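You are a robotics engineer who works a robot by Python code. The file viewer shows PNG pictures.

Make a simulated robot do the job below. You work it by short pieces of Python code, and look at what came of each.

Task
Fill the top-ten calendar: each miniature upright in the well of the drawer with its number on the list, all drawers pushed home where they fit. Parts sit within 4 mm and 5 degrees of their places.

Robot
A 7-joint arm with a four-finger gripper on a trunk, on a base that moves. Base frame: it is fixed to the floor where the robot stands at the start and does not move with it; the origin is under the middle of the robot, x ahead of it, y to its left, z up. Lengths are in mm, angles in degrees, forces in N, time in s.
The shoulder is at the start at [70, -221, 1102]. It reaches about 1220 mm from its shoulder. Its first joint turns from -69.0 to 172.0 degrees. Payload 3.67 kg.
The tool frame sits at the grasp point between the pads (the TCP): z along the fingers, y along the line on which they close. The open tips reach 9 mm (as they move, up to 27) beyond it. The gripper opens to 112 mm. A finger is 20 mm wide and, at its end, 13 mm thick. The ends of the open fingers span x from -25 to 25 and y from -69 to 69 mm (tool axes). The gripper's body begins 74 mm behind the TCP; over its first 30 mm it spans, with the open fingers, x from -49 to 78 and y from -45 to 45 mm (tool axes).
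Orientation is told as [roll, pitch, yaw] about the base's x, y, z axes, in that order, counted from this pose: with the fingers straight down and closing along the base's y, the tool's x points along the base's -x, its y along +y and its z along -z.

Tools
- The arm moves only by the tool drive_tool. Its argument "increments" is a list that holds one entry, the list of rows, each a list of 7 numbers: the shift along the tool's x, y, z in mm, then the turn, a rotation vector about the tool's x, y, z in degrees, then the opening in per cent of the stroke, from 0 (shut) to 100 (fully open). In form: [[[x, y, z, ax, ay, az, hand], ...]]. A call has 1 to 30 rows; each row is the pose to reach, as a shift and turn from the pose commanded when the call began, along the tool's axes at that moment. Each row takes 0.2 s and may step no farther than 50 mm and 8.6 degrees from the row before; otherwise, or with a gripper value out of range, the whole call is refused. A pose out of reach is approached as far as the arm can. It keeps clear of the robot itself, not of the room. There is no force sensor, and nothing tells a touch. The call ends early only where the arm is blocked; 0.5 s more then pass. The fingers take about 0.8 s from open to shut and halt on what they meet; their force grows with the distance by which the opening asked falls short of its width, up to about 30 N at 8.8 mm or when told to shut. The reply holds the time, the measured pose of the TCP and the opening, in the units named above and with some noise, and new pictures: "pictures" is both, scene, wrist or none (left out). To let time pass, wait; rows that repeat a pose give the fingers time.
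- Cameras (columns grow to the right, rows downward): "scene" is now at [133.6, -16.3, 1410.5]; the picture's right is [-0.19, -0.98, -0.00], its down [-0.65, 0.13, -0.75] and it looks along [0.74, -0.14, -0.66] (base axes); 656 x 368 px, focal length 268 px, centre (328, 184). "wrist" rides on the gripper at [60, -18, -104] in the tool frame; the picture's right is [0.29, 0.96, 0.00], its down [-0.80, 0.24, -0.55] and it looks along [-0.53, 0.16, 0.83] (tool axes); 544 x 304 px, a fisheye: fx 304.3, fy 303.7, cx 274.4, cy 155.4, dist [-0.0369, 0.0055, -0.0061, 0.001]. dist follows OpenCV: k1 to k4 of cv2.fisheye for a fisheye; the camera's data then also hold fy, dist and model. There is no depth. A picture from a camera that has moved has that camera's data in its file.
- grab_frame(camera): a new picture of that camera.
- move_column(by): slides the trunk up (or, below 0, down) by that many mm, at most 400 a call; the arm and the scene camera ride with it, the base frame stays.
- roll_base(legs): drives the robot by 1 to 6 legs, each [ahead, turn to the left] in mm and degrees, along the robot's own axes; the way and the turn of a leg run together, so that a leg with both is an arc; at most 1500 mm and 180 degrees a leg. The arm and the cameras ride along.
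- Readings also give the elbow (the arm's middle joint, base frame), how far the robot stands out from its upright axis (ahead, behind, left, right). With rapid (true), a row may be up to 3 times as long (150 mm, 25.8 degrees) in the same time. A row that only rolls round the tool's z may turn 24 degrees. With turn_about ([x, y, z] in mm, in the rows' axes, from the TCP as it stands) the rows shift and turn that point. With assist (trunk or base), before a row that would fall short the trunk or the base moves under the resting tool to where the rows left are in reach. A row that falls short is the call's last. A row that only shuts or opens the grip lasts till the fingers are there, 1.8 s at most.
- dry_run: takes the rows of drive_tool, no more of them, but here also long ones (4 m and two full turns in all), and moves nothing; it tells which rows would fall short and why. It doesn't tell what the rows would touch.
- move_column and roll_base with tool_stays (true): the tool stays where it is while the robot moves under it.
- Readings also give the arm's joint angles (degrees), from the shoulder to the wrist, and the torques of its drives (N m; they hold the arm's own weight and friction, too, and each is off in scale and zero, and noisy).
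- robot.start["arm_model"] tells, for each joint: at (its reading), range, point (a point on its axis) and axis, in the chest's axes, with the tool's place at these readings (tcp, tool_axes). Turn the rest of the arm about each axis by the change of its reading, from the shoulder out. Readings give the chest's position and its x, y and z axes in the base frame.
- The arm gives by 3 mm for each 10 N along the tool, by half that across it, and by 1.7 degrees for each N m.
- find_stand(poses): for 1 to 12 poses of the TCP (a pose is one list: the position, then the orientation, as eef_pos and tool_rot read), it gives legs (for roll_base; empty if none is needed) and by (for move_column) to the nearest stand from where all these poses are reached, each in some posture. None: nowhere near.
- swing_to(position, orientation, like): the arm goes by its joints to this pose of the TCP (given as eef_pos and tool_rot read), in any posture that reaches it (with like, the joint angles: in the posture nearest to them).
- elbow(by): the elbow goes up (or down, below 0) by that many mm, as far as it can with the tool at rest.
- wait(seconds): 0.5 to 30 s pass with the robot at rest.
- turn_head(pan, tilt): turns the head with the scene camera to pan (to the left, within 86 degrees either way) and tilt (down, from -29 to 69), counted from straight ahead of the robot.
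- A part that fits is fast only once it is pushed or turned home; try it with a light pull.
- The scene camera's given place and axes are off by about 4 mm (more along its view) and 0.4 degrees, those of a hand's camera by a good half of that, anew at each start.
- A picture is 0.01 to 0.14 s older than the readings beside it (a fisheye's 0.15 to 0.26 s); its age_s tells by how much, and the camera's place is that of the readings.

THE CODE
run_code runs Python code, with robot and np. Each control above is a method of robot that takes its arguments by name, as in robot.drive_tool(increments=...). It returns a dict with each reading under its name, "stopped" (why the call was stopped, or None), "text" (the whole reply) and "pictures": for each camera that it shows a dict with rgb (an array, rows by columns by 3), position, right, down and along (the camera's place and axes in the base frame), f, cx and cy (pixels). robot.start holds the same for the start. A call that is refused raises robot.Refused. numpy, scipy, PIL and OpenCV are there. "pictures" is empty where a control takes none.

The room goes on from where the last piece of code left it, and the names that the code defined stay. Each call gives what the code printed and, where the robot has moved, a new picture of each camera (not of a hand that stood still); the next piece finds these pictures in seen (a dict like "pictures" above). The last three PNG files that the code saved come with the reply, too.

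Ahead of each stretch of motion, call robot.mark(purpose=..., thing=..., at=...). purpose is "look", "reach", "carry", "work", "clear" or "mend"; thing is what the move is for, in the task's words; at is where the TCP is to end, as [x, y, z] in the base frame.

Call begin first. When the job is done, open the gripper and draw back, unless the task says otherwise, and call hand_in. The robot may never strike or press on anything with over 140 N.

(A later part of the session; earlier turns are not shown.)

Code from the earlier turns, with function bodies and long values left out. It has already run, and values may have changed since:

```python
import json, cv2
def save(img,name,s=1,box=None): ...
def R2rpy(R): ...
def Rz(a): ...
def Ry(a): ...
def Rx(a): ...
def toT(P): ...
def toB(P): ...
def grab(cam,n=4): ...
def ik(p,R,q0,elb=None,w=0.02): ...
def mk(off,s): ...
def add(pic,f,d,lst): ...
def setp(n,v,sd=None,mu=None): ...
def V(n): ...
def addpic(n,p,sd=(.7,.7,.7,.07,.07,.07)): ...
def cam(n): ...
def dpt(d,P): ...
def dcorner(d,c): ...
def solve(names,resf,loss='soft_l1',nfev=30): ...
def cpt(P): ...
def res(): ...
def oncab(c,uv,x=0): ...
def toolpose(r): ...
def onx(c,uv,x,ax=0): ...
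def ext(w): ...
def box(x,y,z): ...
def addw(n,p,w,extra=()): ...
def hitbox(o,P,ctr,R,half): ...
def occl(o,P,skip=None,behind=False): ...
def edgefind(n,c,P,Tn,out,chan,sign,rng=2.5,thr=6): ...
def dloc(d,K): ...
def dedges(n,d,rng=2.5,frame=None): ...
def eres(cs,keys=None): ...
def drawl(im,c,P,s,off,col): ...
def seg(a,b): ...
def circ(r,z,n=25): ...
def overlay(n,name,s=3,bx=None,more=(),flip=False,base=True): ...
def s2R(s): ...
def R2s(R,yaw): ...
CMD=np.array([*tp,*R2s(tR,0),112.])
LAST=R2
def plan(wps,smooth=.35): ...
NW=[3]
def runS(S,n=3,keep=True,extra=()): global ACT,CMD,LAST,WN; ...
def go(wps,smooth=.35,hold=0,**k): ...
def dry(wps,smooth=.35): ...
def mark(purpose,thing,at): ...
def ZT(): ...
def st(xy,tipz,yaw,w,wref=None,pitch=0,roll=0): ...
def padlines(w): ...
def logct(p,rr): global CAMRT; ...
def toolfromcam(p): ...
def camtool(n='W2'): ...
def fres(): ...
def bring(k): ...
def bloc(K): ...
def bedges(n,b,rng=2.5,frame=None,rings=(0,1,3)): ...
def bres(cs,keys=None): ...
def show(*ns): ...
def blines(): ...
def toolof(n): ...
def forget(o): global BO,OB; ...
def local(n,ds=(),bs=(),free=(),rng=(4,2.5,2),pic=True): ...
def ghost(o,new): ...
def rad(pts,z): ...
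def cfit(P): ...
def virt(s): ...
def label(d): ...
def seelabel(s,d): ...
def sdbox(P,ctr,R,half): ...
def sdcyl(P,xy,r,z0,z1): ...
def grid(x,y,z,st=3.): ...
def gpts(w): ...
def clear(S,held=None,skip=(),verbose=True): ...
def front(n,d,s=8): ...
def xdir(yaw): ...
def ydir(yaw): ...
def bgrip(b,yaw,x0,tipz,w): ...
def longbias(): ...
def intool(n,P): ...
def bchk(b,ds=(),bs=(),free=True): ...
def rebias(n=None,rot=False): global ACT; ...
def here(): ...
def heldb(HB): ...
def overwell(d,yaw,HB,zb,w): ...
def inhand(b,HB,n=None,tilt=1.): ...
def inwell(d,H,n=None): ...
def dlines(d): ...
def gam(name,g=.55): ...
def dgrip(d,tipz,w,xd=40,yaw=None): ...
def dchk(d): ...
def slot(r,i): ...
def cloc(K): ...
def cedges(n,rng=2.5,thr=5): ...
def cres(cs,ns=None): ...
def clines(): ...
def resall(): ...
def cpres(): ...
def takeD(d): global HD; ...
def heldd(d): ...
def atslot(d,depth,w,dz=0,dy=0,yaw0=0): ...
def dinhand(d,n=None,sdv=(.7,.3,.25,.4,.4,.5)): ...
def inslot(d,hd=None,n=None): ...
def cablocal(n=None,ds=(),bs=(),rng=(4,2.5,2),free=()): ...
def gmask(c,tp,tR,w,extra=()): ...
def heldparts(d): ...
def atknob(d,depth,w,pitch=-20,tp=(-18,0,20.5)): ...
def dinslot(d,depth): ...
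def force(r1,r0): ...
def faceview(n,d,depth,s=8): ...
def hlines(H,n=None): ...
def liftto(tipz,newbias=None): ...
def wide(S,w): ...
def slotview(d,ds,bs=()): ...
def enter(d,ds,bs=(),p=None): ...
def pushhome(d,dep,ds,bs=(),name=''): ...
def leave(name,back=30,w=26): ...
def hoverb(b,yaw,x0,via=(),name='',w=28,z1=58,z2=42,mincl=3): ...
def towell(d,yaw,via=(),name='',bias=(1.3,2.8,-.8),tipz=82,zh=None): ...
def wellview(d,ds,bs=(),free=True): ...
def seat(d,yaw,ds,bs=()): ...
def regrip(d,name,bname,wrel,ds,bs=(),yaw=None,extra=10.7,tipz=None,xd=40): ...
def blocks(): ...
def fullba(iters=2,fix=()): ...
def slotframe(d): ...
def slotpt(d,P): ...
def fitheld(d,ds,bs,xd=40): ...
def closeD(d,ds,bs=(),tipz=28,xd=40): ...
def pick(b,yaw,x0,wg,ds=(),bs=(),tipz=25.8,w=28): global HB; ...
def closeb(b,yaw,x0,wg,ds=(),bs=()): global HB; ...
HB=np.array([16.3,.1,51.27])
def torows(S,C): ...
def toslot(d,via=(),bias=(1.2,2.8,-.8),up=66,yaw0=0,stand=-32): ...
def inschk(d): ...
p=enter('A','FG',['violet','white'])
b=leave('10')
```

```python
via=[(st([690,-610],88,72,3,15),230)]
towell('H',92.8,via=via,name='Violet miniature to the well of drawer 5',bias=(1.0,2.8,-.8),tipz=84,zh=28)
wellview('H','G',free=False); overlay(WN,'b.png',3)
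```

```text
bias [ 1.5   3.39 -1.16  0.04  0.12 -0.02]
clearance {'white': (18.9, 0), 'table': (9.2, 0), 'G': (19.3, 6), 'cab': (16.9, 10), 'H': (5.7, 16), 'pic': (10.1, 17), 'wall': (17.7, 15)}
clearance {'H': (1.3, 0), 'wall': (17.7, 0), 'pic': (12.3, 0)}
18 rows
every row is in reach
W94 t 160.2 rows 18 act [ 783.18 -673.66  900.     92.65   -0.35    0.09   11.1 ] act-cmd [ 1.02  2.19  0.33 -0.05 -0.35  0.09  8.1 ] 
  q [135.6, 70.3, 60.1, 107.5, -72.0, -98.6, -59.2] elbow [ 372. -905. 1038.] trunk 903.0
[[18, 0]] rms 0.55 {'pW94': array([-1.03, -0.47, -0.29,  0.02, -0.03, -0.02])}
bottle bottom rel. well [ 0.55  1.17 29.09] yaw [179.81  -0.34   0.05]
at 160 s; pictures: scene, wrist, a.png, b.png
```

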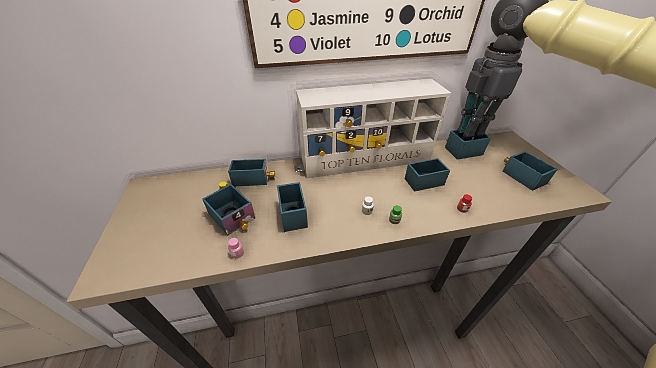

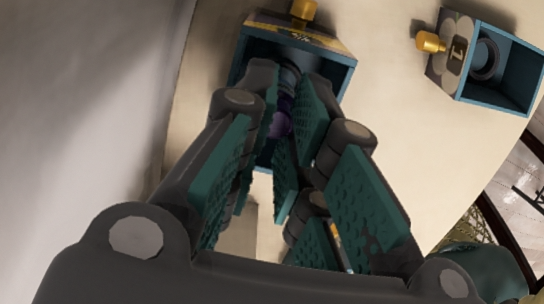

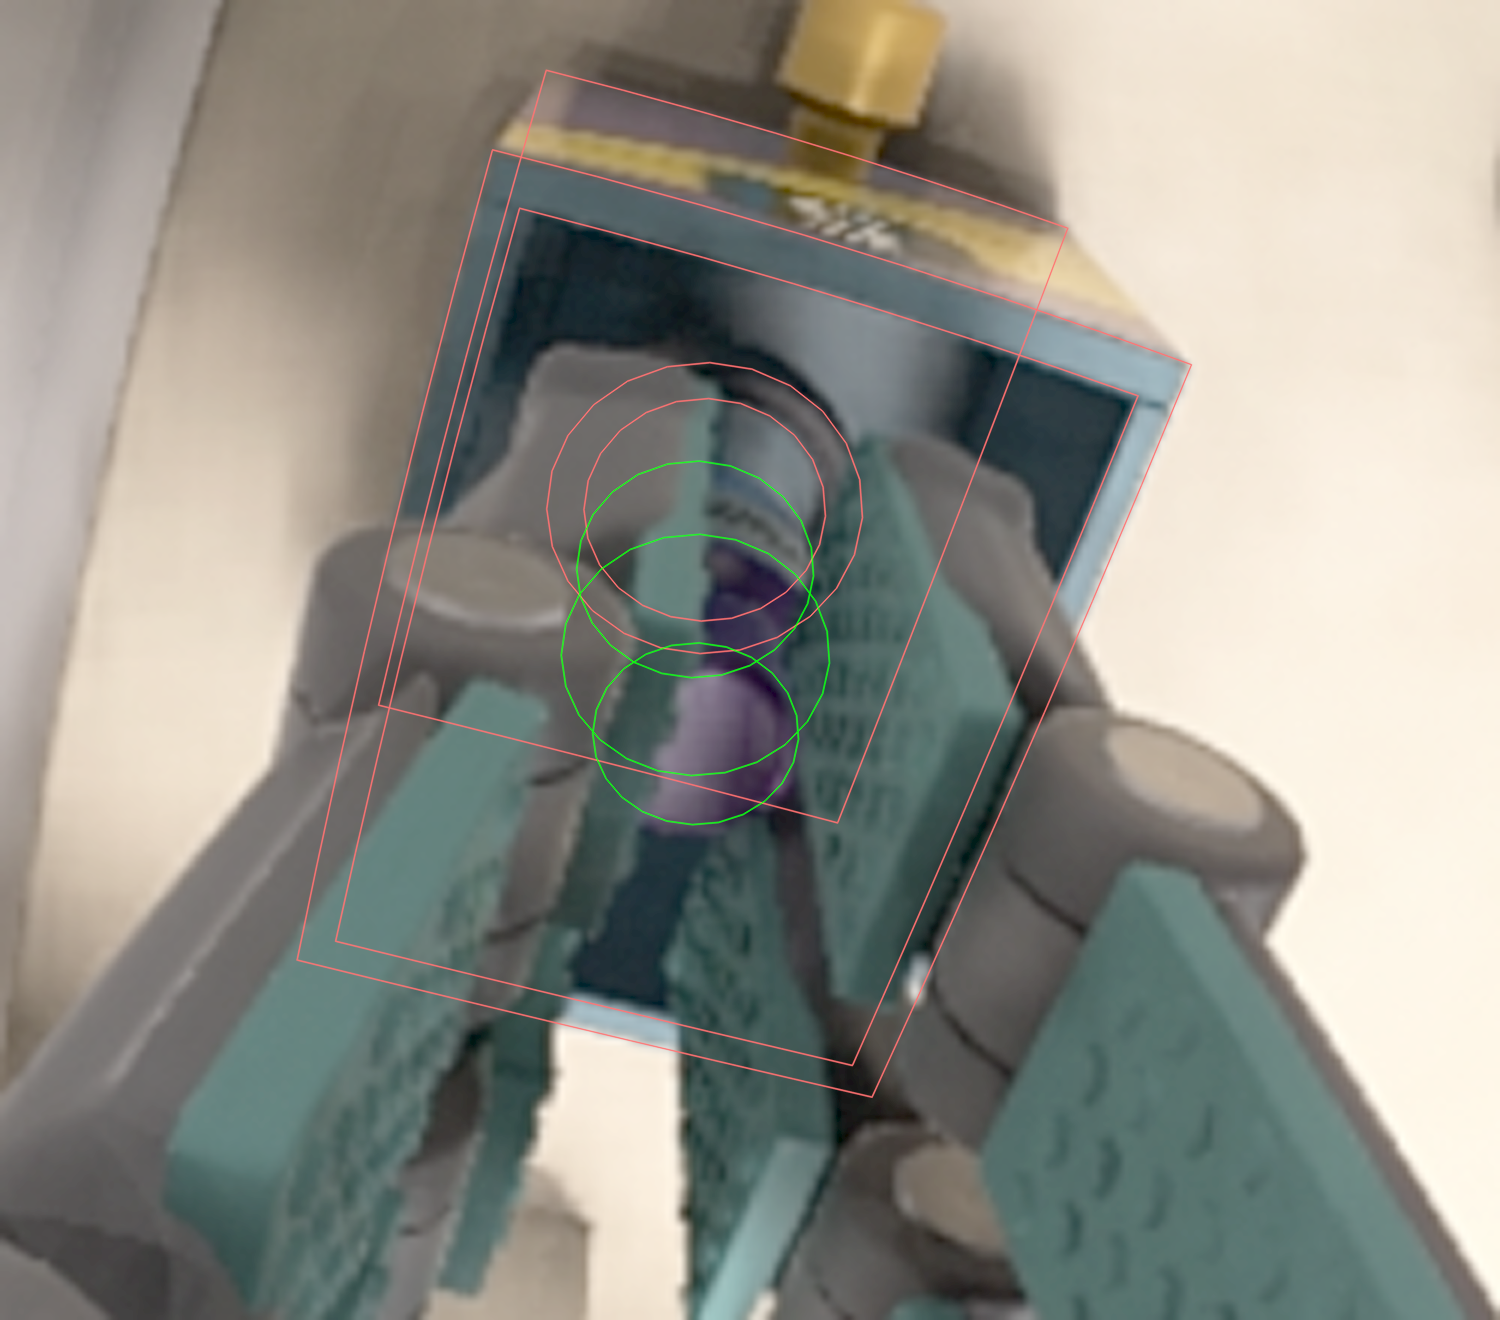

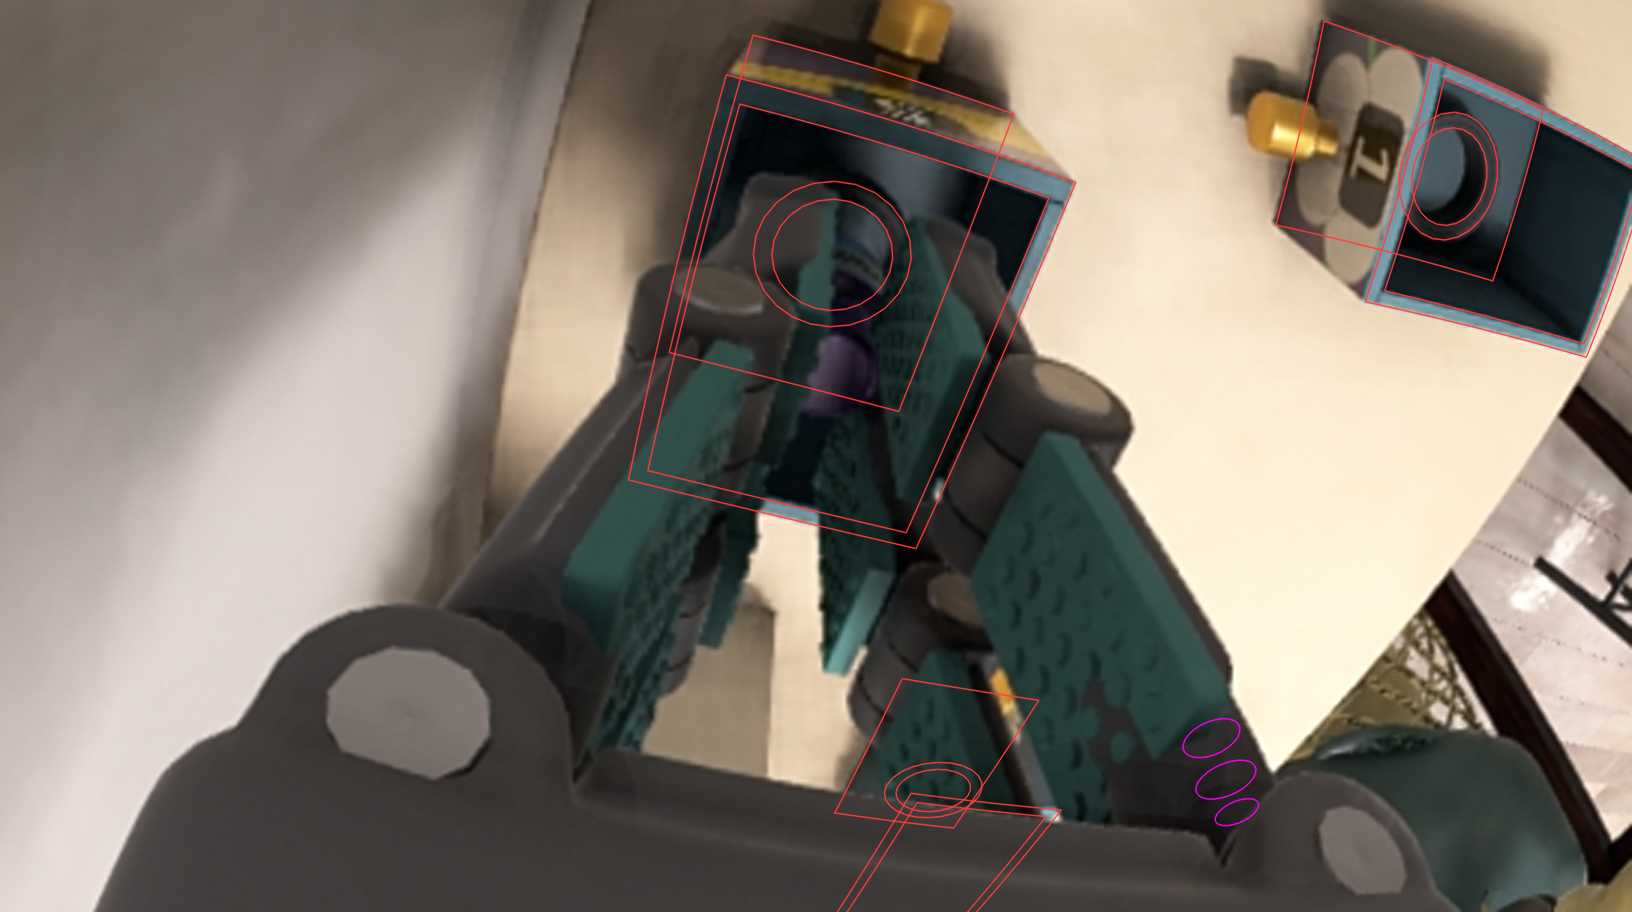

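```python
wellview('H','J'); seat('H',92.8,'J')
```

```text
[[19, 66]] rms 0.7 {'pW94': array([-0.85, -0.21, -0.77,  0.03,  0.  ,  0.02]), 'dH': array([ 782.88, -673.57,  -87.4 ])}
bottle bottom rel. well [ 0.7   1.   29.62] yaw [180.04  -0.32   0.1 ]
bottle bottom rel. well [ 0.7   1.   29.62] yaw [180.04  -0.32   0.1 ]
bias [ 2.03  1.86  0.82 -0.06 -0.32  0.1 ]
W95 t 161.2 rows 3 act [ 783.05 -671.78  885.28   92.68   -0.34    0.06   11.1 ] act-cmd [ 2.02  3.14 -0.27 -0.02 -0.34  0.06  8.1 ] 
  q [135.1, 70.7, 59.4, 108.6, -72.6, -97.4, -58.7] elbow [ 369. -909. 1031.] trunk 903.0
[[24, 46]] rms 0.7 {'pW95': array([-0.05,  0.16,  0.19,  0.  ,  0.  ,  0.01]), 'dH': array([ 782.85, -673.58,  -87.47])}
bottle bottom rel. well [-1.82 -0.02 14.34] yaw [180.14  -0.34   0.07]
bias [ 1.98  3.37 -0.34 -0.03 -0.34  0.07]
W96 t 161.9 rows 2 act [ 783.6  -674.98  885.5    92.69   -0.36    0.05   11.1 ] act-cmd [ 2.55  1.46 -1.21 -0.01 -0.36  0.05  8.1 ] 
  q [135.2, 70.8, 59.4, 108.3, -72.7, -97.5, -59.1] elbow [ 369. -909. 1033.] trunk 902.9
[[23, 46]] rms 0.72 {'pW96': array([-0.78,  0.98,  1.39, -0.03, -0.05,  0.03]), 'dH': array([ 782.84, -673.58,  -87.49])}
bottle bottom rel. well [-0.27  0.83 14.07] yaw [180.13  -0.41   0.04]
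bias [ 2.84  3.3  -1.77 -0.06 -0.41  0.04]
W97 t 162.6 rows 2 act [ 781.73 -675.04  887.29   92.76   -0.26    0.04   11.1 ] act-cmd [ 1.55  1.33 -0.85  0.06 -0.26  0.04  8.1 ] 
  q [135.4, 70.8, 59.4, 108.4, -72.6, -97.7, -59.1] elbow [ 366. -908. 1032.] trunk 902.9
[[21, 49]] rms 0.75 {'pW97': array([-1.13,  0.66,  1.15, -0.03, -0.09,  0.05]), 'dH': array([ 782.82, -673.58,  -87.51])}
bottle bottom rel. well [ 0.06 -0.48 15.88] yaw [180.18  -0.31   0.01]
Traceback (most recent call last):
  File "code94", line 1, in <module>
    wellview('H','J'); seat('H',92.8,'J')
                       ~~~~^^^^^^^^^^^^^^
  File "code66", line 7, in seat
    else: raise RuntimeError('not aligned')
          ^^^^^^^^^^^^^^^^^^^^^^^^^^^^^^^^^
RuntimeError: not aligned
at 163 s; pictures: scene, wrist, a.png
```

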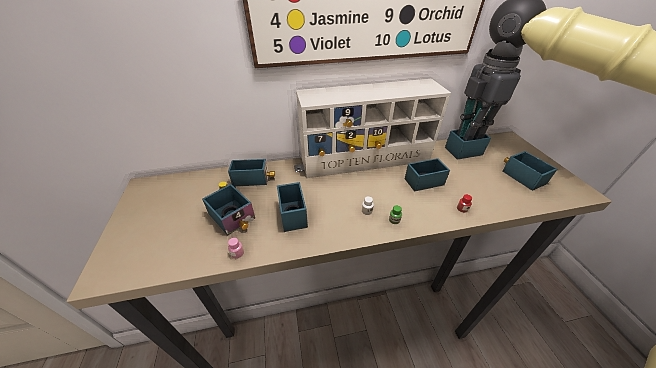

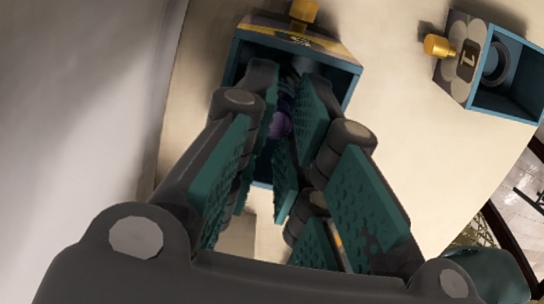

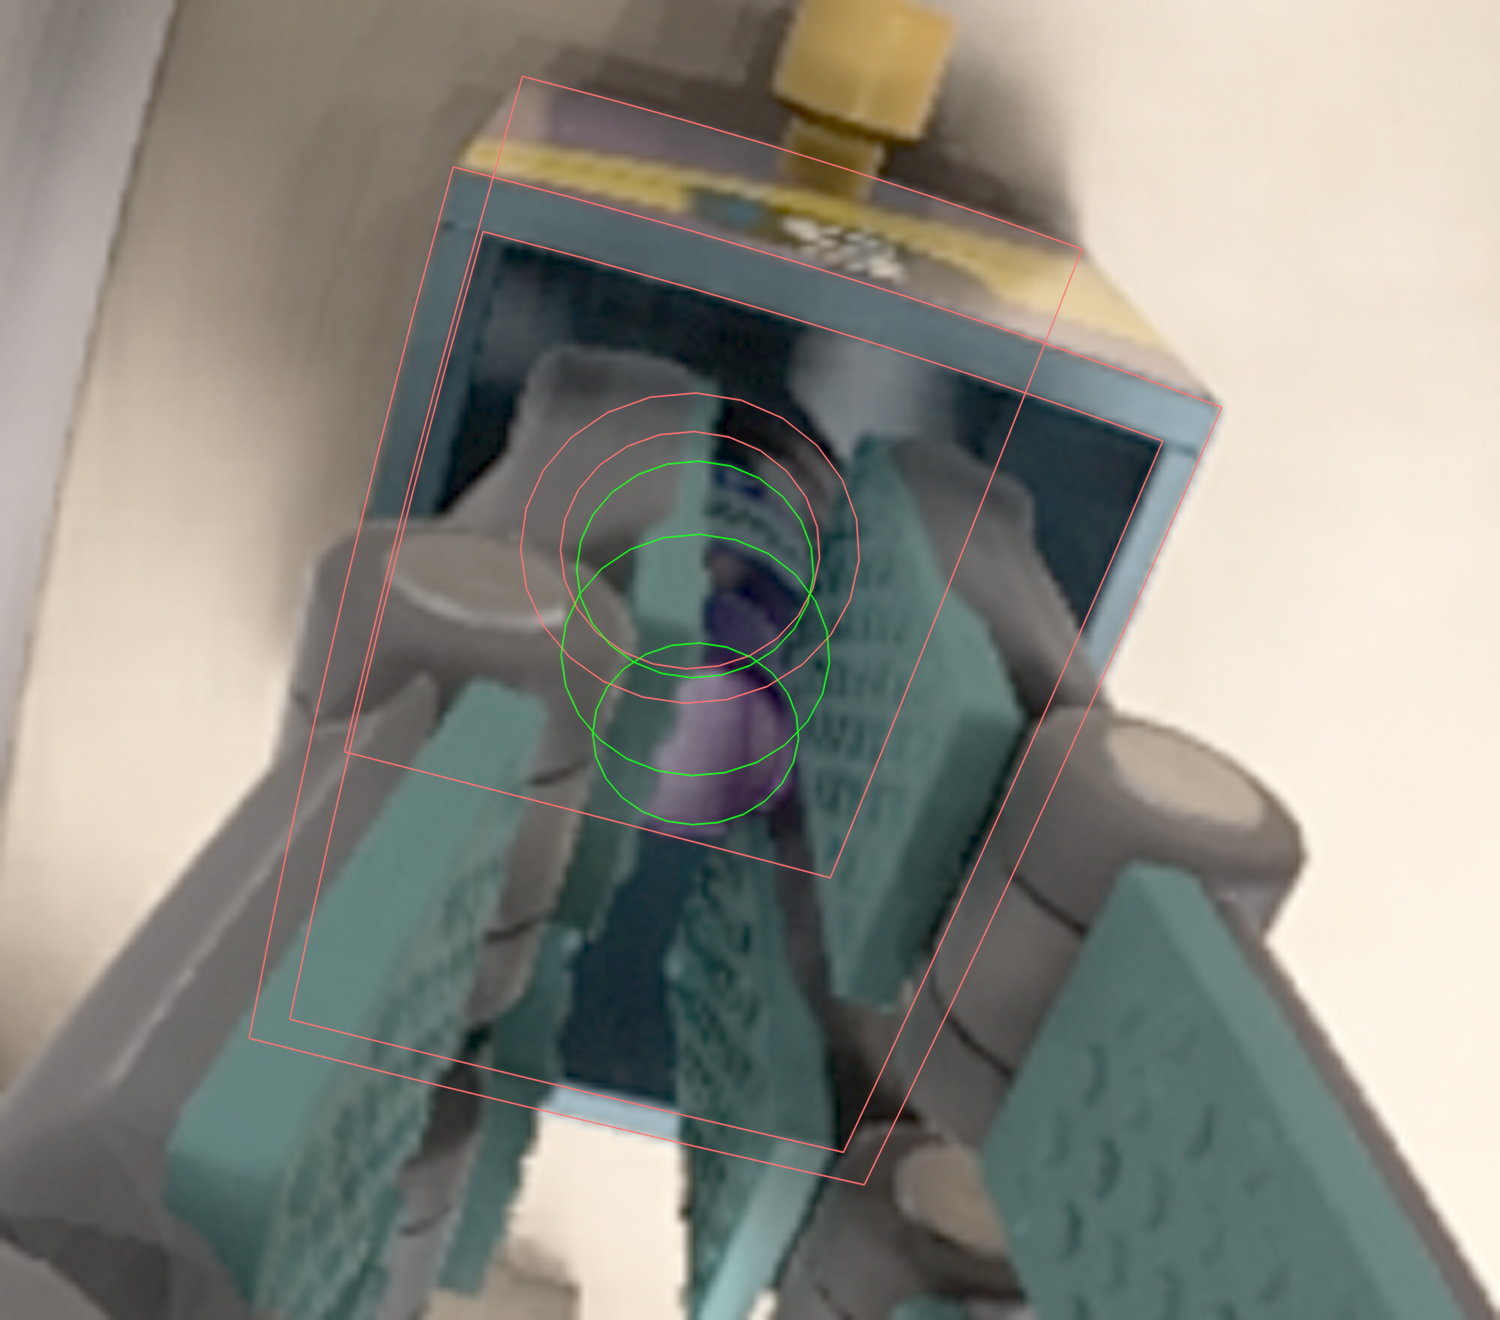

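```python
def seat(d,yaw,ds,bs=()):
    p=inwell(d,HB); w=CMD[6]
    for it in range(4):
        if np.hypot(*p[:2])<1.2 and p[2]<21: break
        if it==3: raise RuntimeError('not aligned')
        rebias(); t=overwell(d,yaw,HB,15.5,w); h=here()
        if p[2]<21: t[2]=h[2]; t[:2]=h[:2]+.85*(t[:2]-h[:2])
        go([(t,15 if p[2]<21 else 40)],smooth=.2,extra=[heldb(HB)]); p=wellview(d,ds,bs)
    rebias(); r0=LAST; t=overwell(d,yaw,HB,2.8,w); h=here(); t[:2]=h[:2]+.7*(t[:2]-h[:2]); m=t.copy(); m[2]=h[2]-2
    go([(m,28),(t,28)],smooth=.2,extra=[heldb(HB)]); ghost(d,d+'3'+str(NW[0])); p=wellview(d,ds,bs); F=force(LAST,r0); print('force',F)
    if p[2]>6.3: raise RuntimeError('not down')
seat('H',92.6,'J')
```

```text
bottle bottom rel. well [ 0.06 -0.48 15.88] yaw [180.18  -0.31   0.01]
bias [ 2.37  2.95 -1.39 -0.02 -0.31  0.01]
W98 t 163.7 rows 4 act [ 782.42 -671.88  873.43   92.73   -0.47    0.11   11.1 ] act-cmd [ 1.93  4.25 -1.63  0.23 -0.47  0.11  8.1 ] 
  q [134.8, 71.1, 58.8, 109.0, -73.2, -96.6, -58.9] elbow [ 370. -909. 1029.] trunk 903.0
[[26, 40]] rms 0.82 {'pW98': array([ 1.08,  0.66, -1.13, -0.02,  0.04,  0.01]), 'dH': array([ 781.92, -673.55,  -87.38])}
bottle bottom rel. well [-1.19 -0.87  3.89] yaw [180.12  -0.48   0.16]
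force [-0.2 -0.2 -2.3]
at 164 s; pictures: scene, wrist, a.png
```

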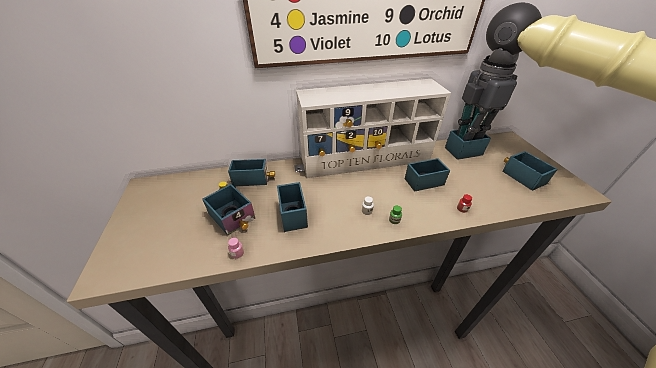

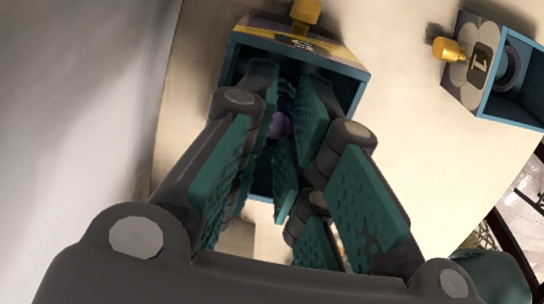

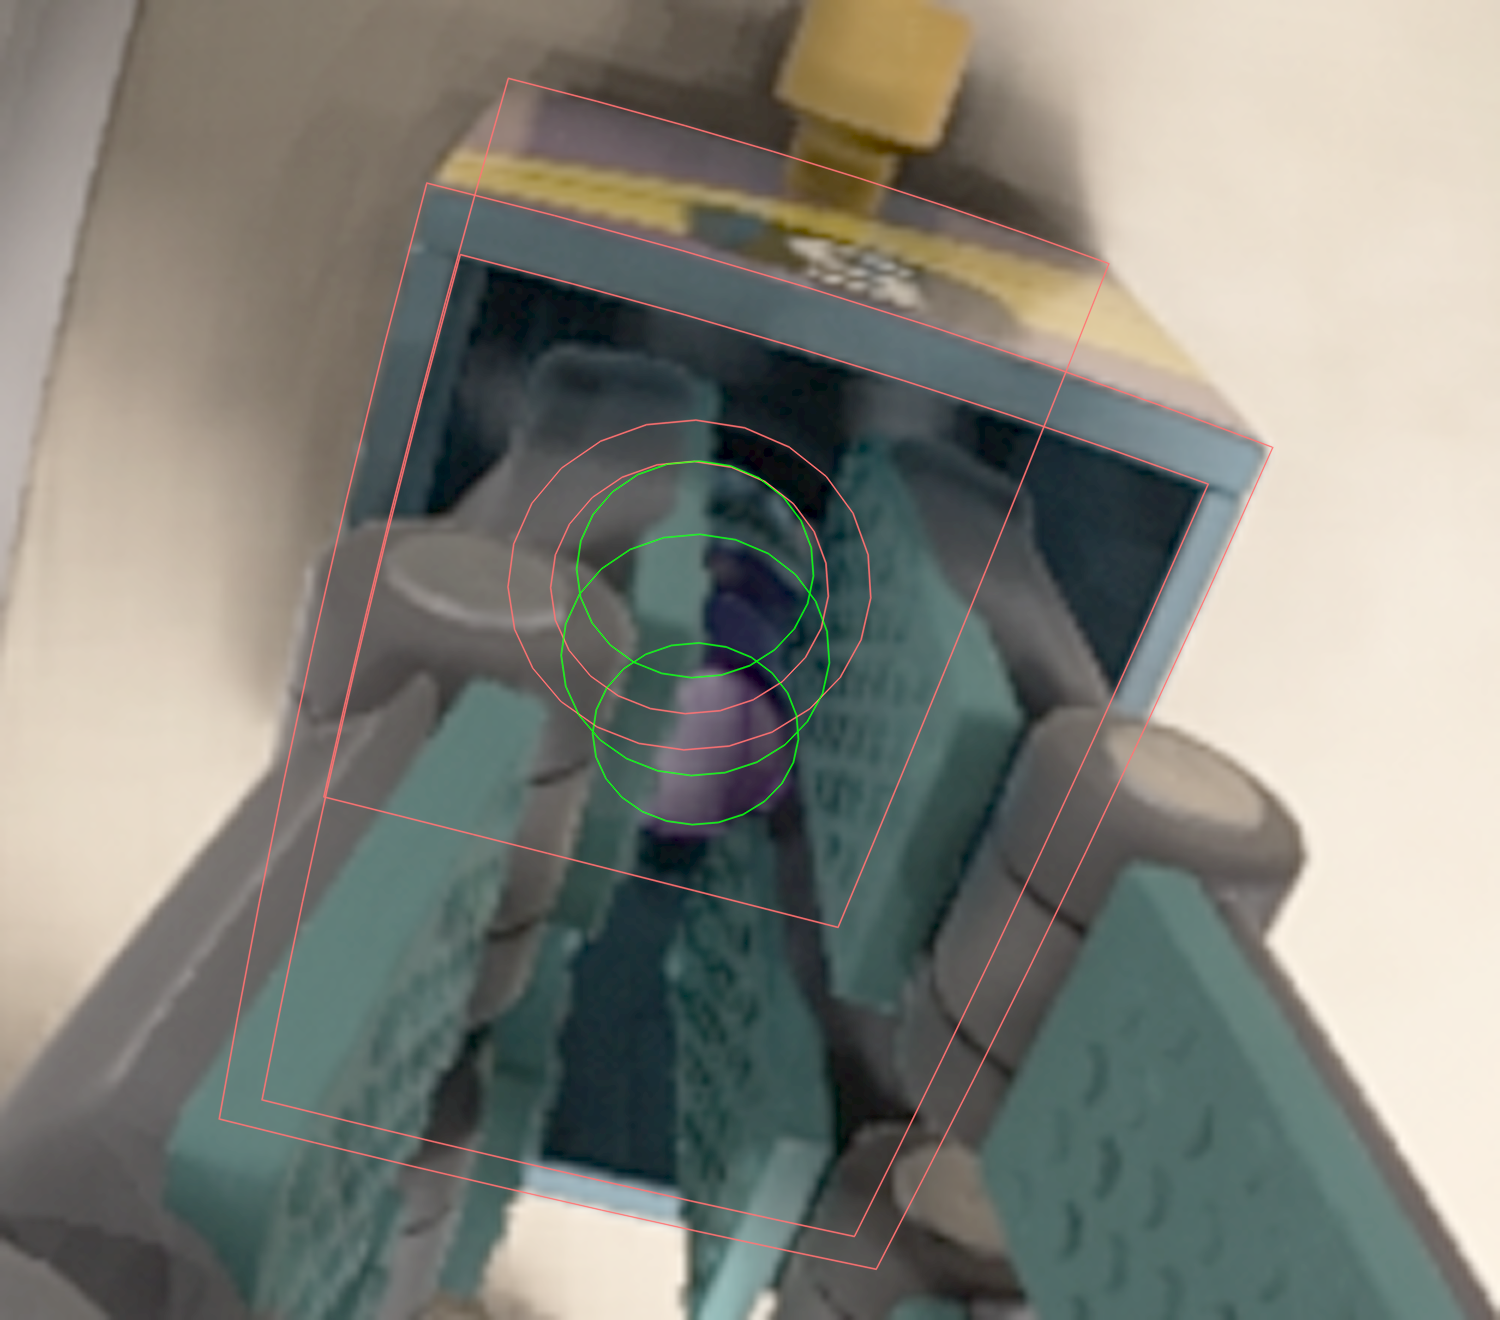

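```python
regrip('H','5','Violet miniature',16.5,'J')
save(front(WN,'H'),'c.png')
```

```text
bias [ 0.84  3.81 -0.3   0.24 -0.48  0.16]
W99 t 169.0 rows 2 act [ 782.75 -672.78  874.04   92.7     0.11    0.16   16.2 ] act-cmd [ 2.26  3.35 -1.03  0.2   0.11  0.16 -0.3 ] 
  q [134.8, 70.9, 58.7, 109.0, -73.3, -96.8, -58.7] elbow [ 369. -910. 1030.] trunk 902.9
clearance {'H': (1.5, 1), 'wall': (13.1, 5), 'pic': (11.4, 3)}
clearance {'H': (5.2, 0), 'wall': (13.1, 0), 'pic': (19.8, 0)}
W100 t 170.6 rows 6 act [ 784.58 -713.94  896.65   92.73   -0.26    0.13   54.1 ] act-cmd [  1.67   3.39  -2.26   0.21  -0.26   0.13 -10.9 ] 
  q [136.7, 72.3, 59.1, 104.9, -73.4, -100.2, -63.6] elbow [ 356. -912. 1025.] trunk 899.7
[[10, 90]] rms 0.66 {'pW100': array([ 0.17,  0.27,  0.01, -0.01,  0.01,  0.02]), 'dH': array([ 781.66, -671.25,  -89.06])}
TCP in drawer [42.56  1.96 51.54] yaw [ 1.77 -0.27  0.16]
at 173 s; pictures: scene, wrist, b.png, c.png
```

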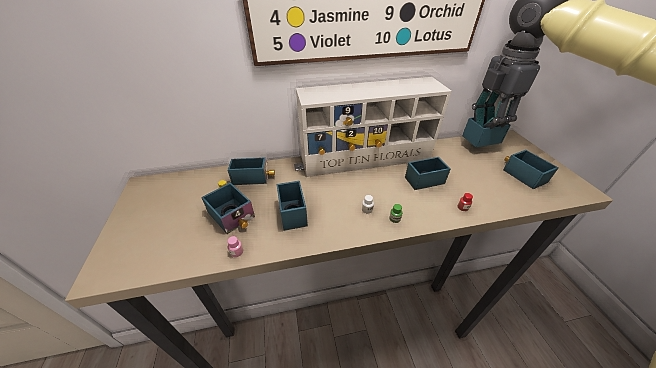

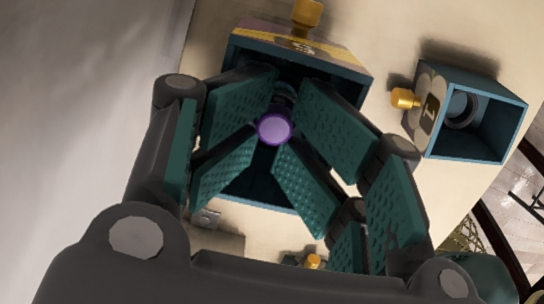

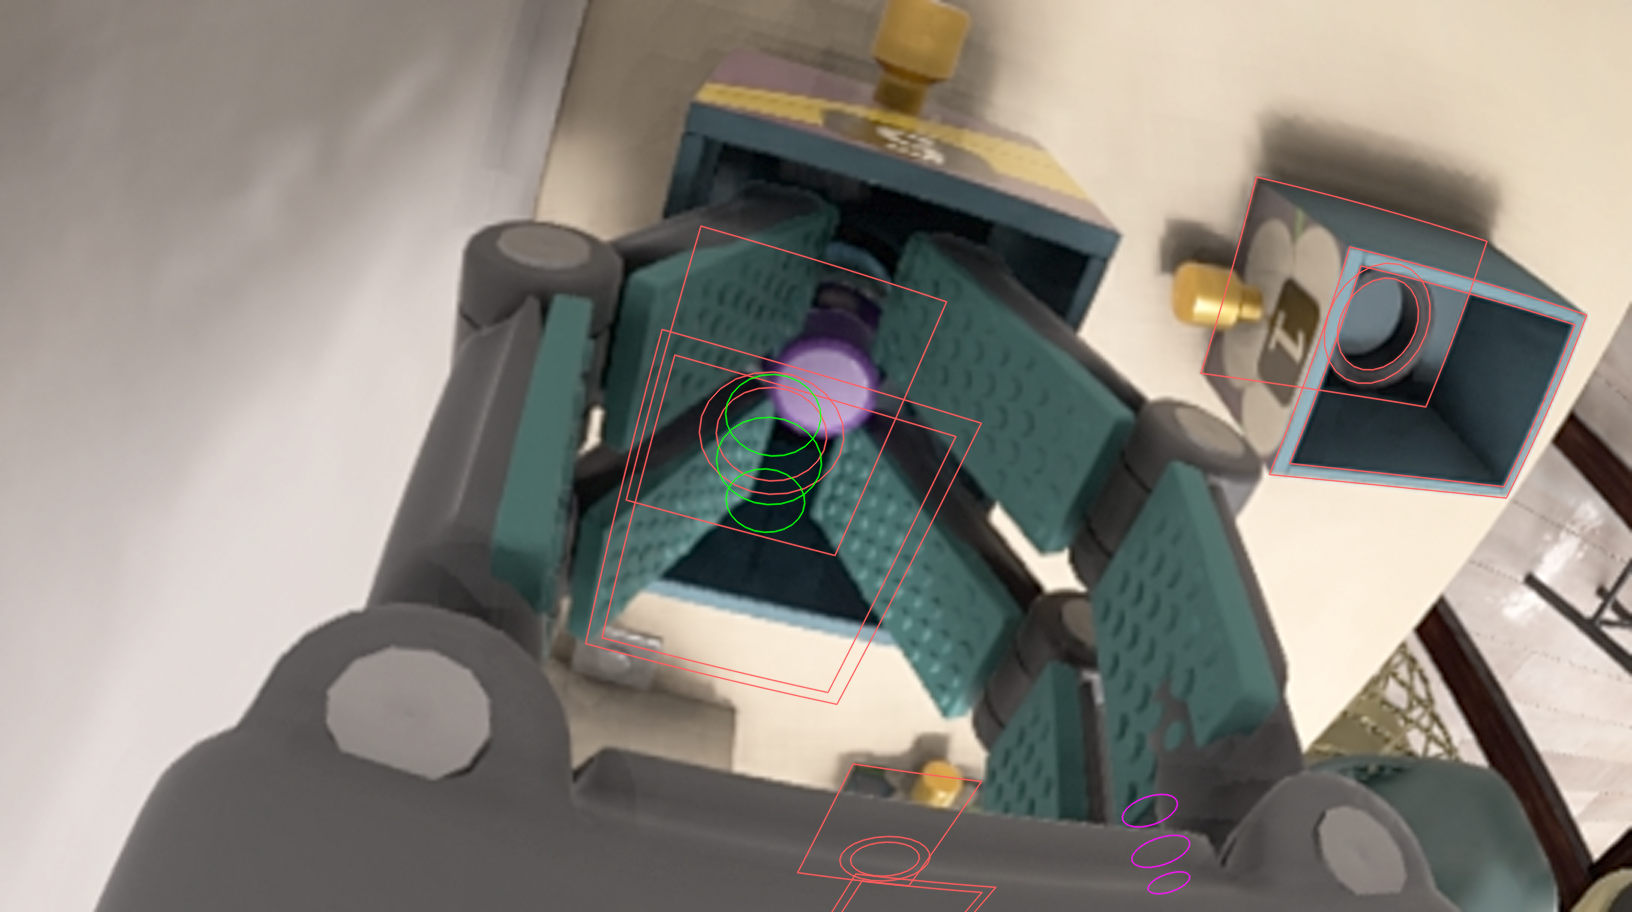

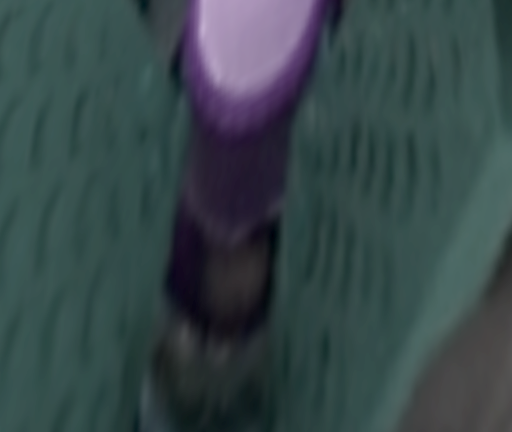

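```python
p=grab('wrist',3); tp,tR=toolfromcam(p); WN='W%d'%NW[0]; NW[0]+=1; addw(WN,p,54,())
forget('H')
local(WN,ds='J')
overlay(WN,'a.png',5,(150,0,420,260),base=False); gam('a.png',.6)
s=grab('scene',3); im=cv2.resize(s['rgb'][60:200,430:570],None,fx=8,fy=8,interpolation=cv2.INTER_CUBIC); save(im,'b.png')
print(LAST['text'])
```

```text
[[90]] rms 0.56 {'pW101': array([ 0.17,  0.34,  0.01, -0.01,  0.01,  0.02])}
t: 170.6
eef_pos: [932.0, -507.2, 896.8]
tool_rot: [0.2, -0.2, 106.5]
gripper_width: 54.1
joint angles: [136.7, 72.3, 59.1, 104.9, -73.4, -100.2, -63.6]
joint torques: [31.23, -17.61, 25.67, -4.54, -0.03, 0.03, -0.09]
elbow: [562.7, -800.4, 1025.3]
joints allow a turn about the tool's z of: [240.0, -110.0]
trunk travel left (down, up): [-350.0, 490.0]
robot x, y, heading: [200.9, -161.2, 12.6]
stands out: [694.0, 280.0, 300.0, 796.0]
chest position: [202.4, -160.4, 899.7]
chest axes: [[0.9761, 0.2173, -0.0001], [-0.2173, 0.9761, 0.0008], [0.0003, -0.0007, 1.0]]
head pan, tilt: [-11.0, 41.3]
at 179 s; pictures: a.png, b.png
```

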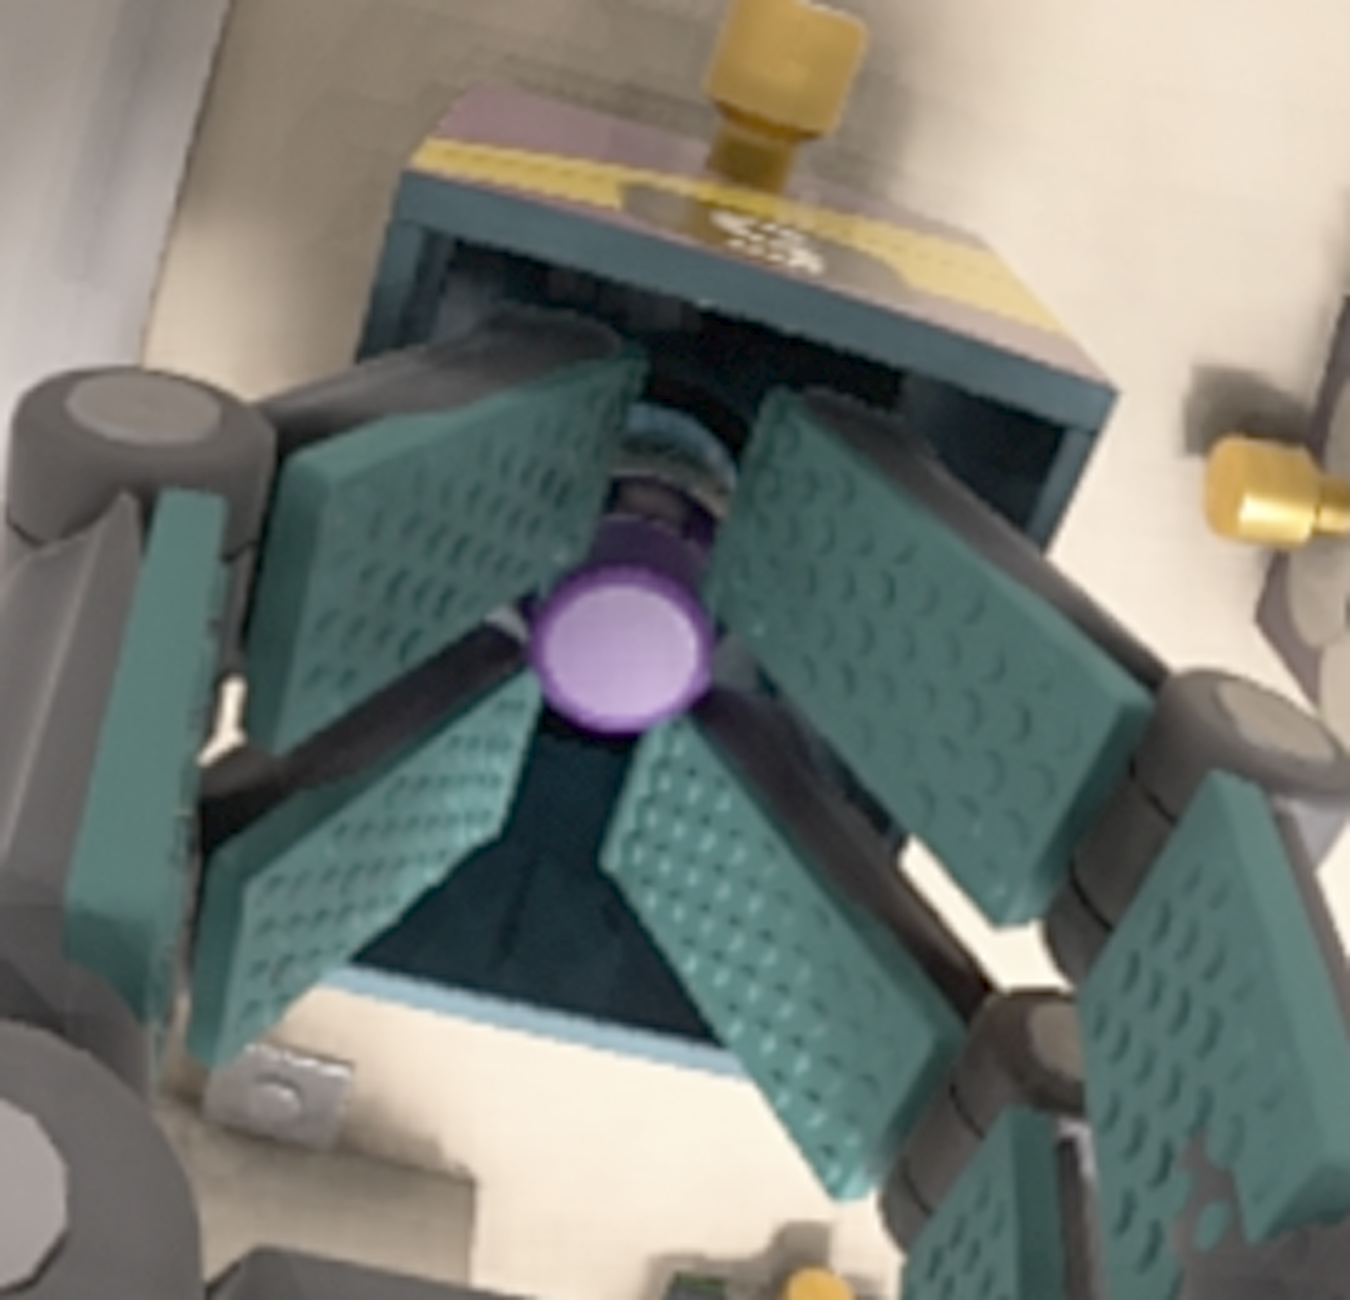

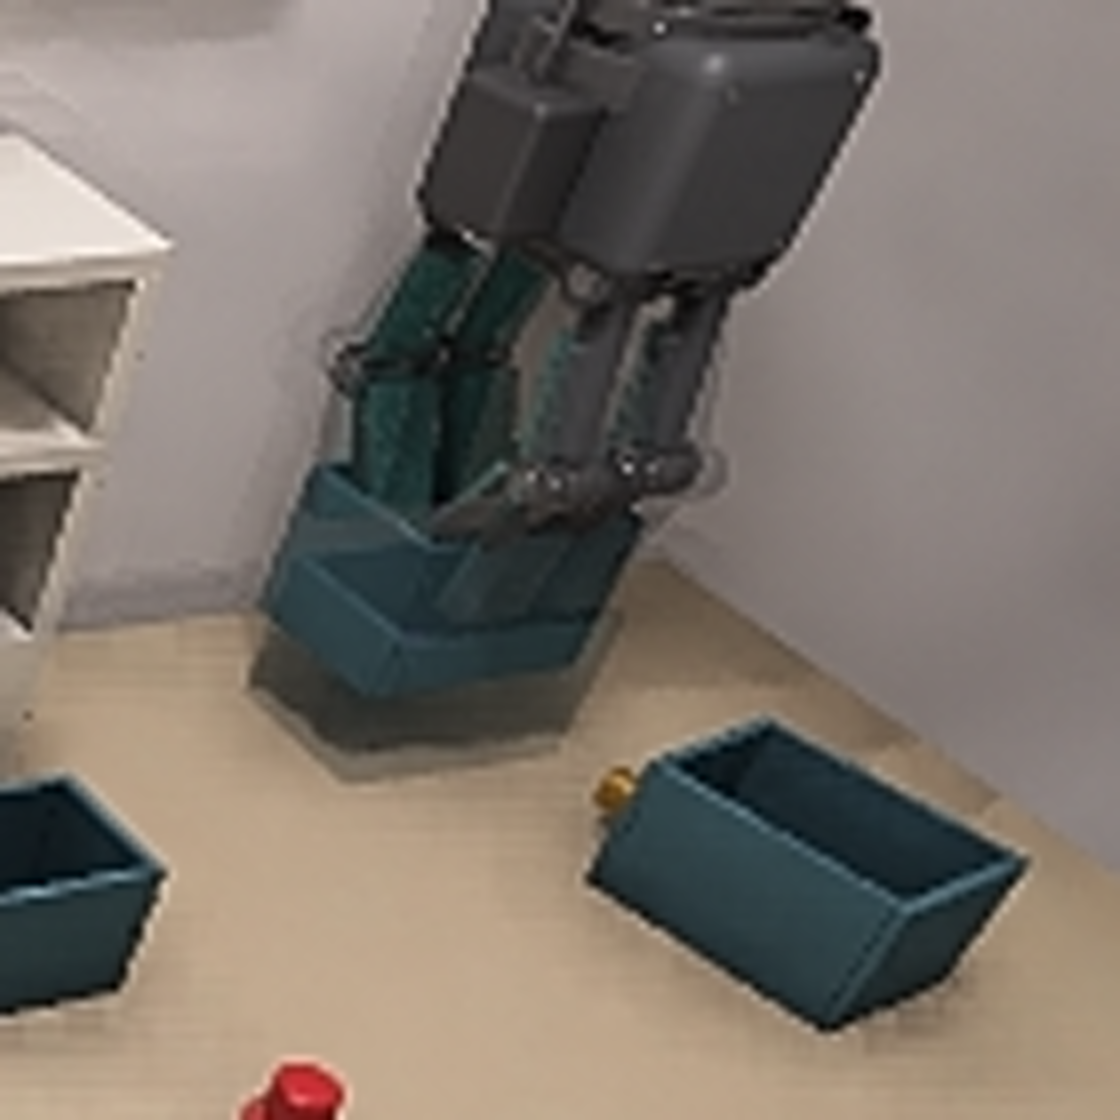

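```python
p=grab('wrist',2); WN='W%d'%NW[0]; NW[0]+=1; addw(WN,p,65,())
local(WN,ds='J')
overlay(WN,'a.png',5,(150,0,420,260),base=False); gam('a.png',.6)
s=grab('scene',1); im=cv2.resize(s['rgb'][60:200,430:570],None,fx=8,fy=8,interpolation=cv2.INTER_CUBIC); save(im,'b.png')
r=robot.grab_frame(camera='wrist'); print(r['text'])
```

```text
[[85]] rms 0.55 {'pW102': array([ 0.25,  0.34, -0.01, -0.01,  0.01,  0.02])}
taken
at 179 s; pictures: a.png, b.png
```

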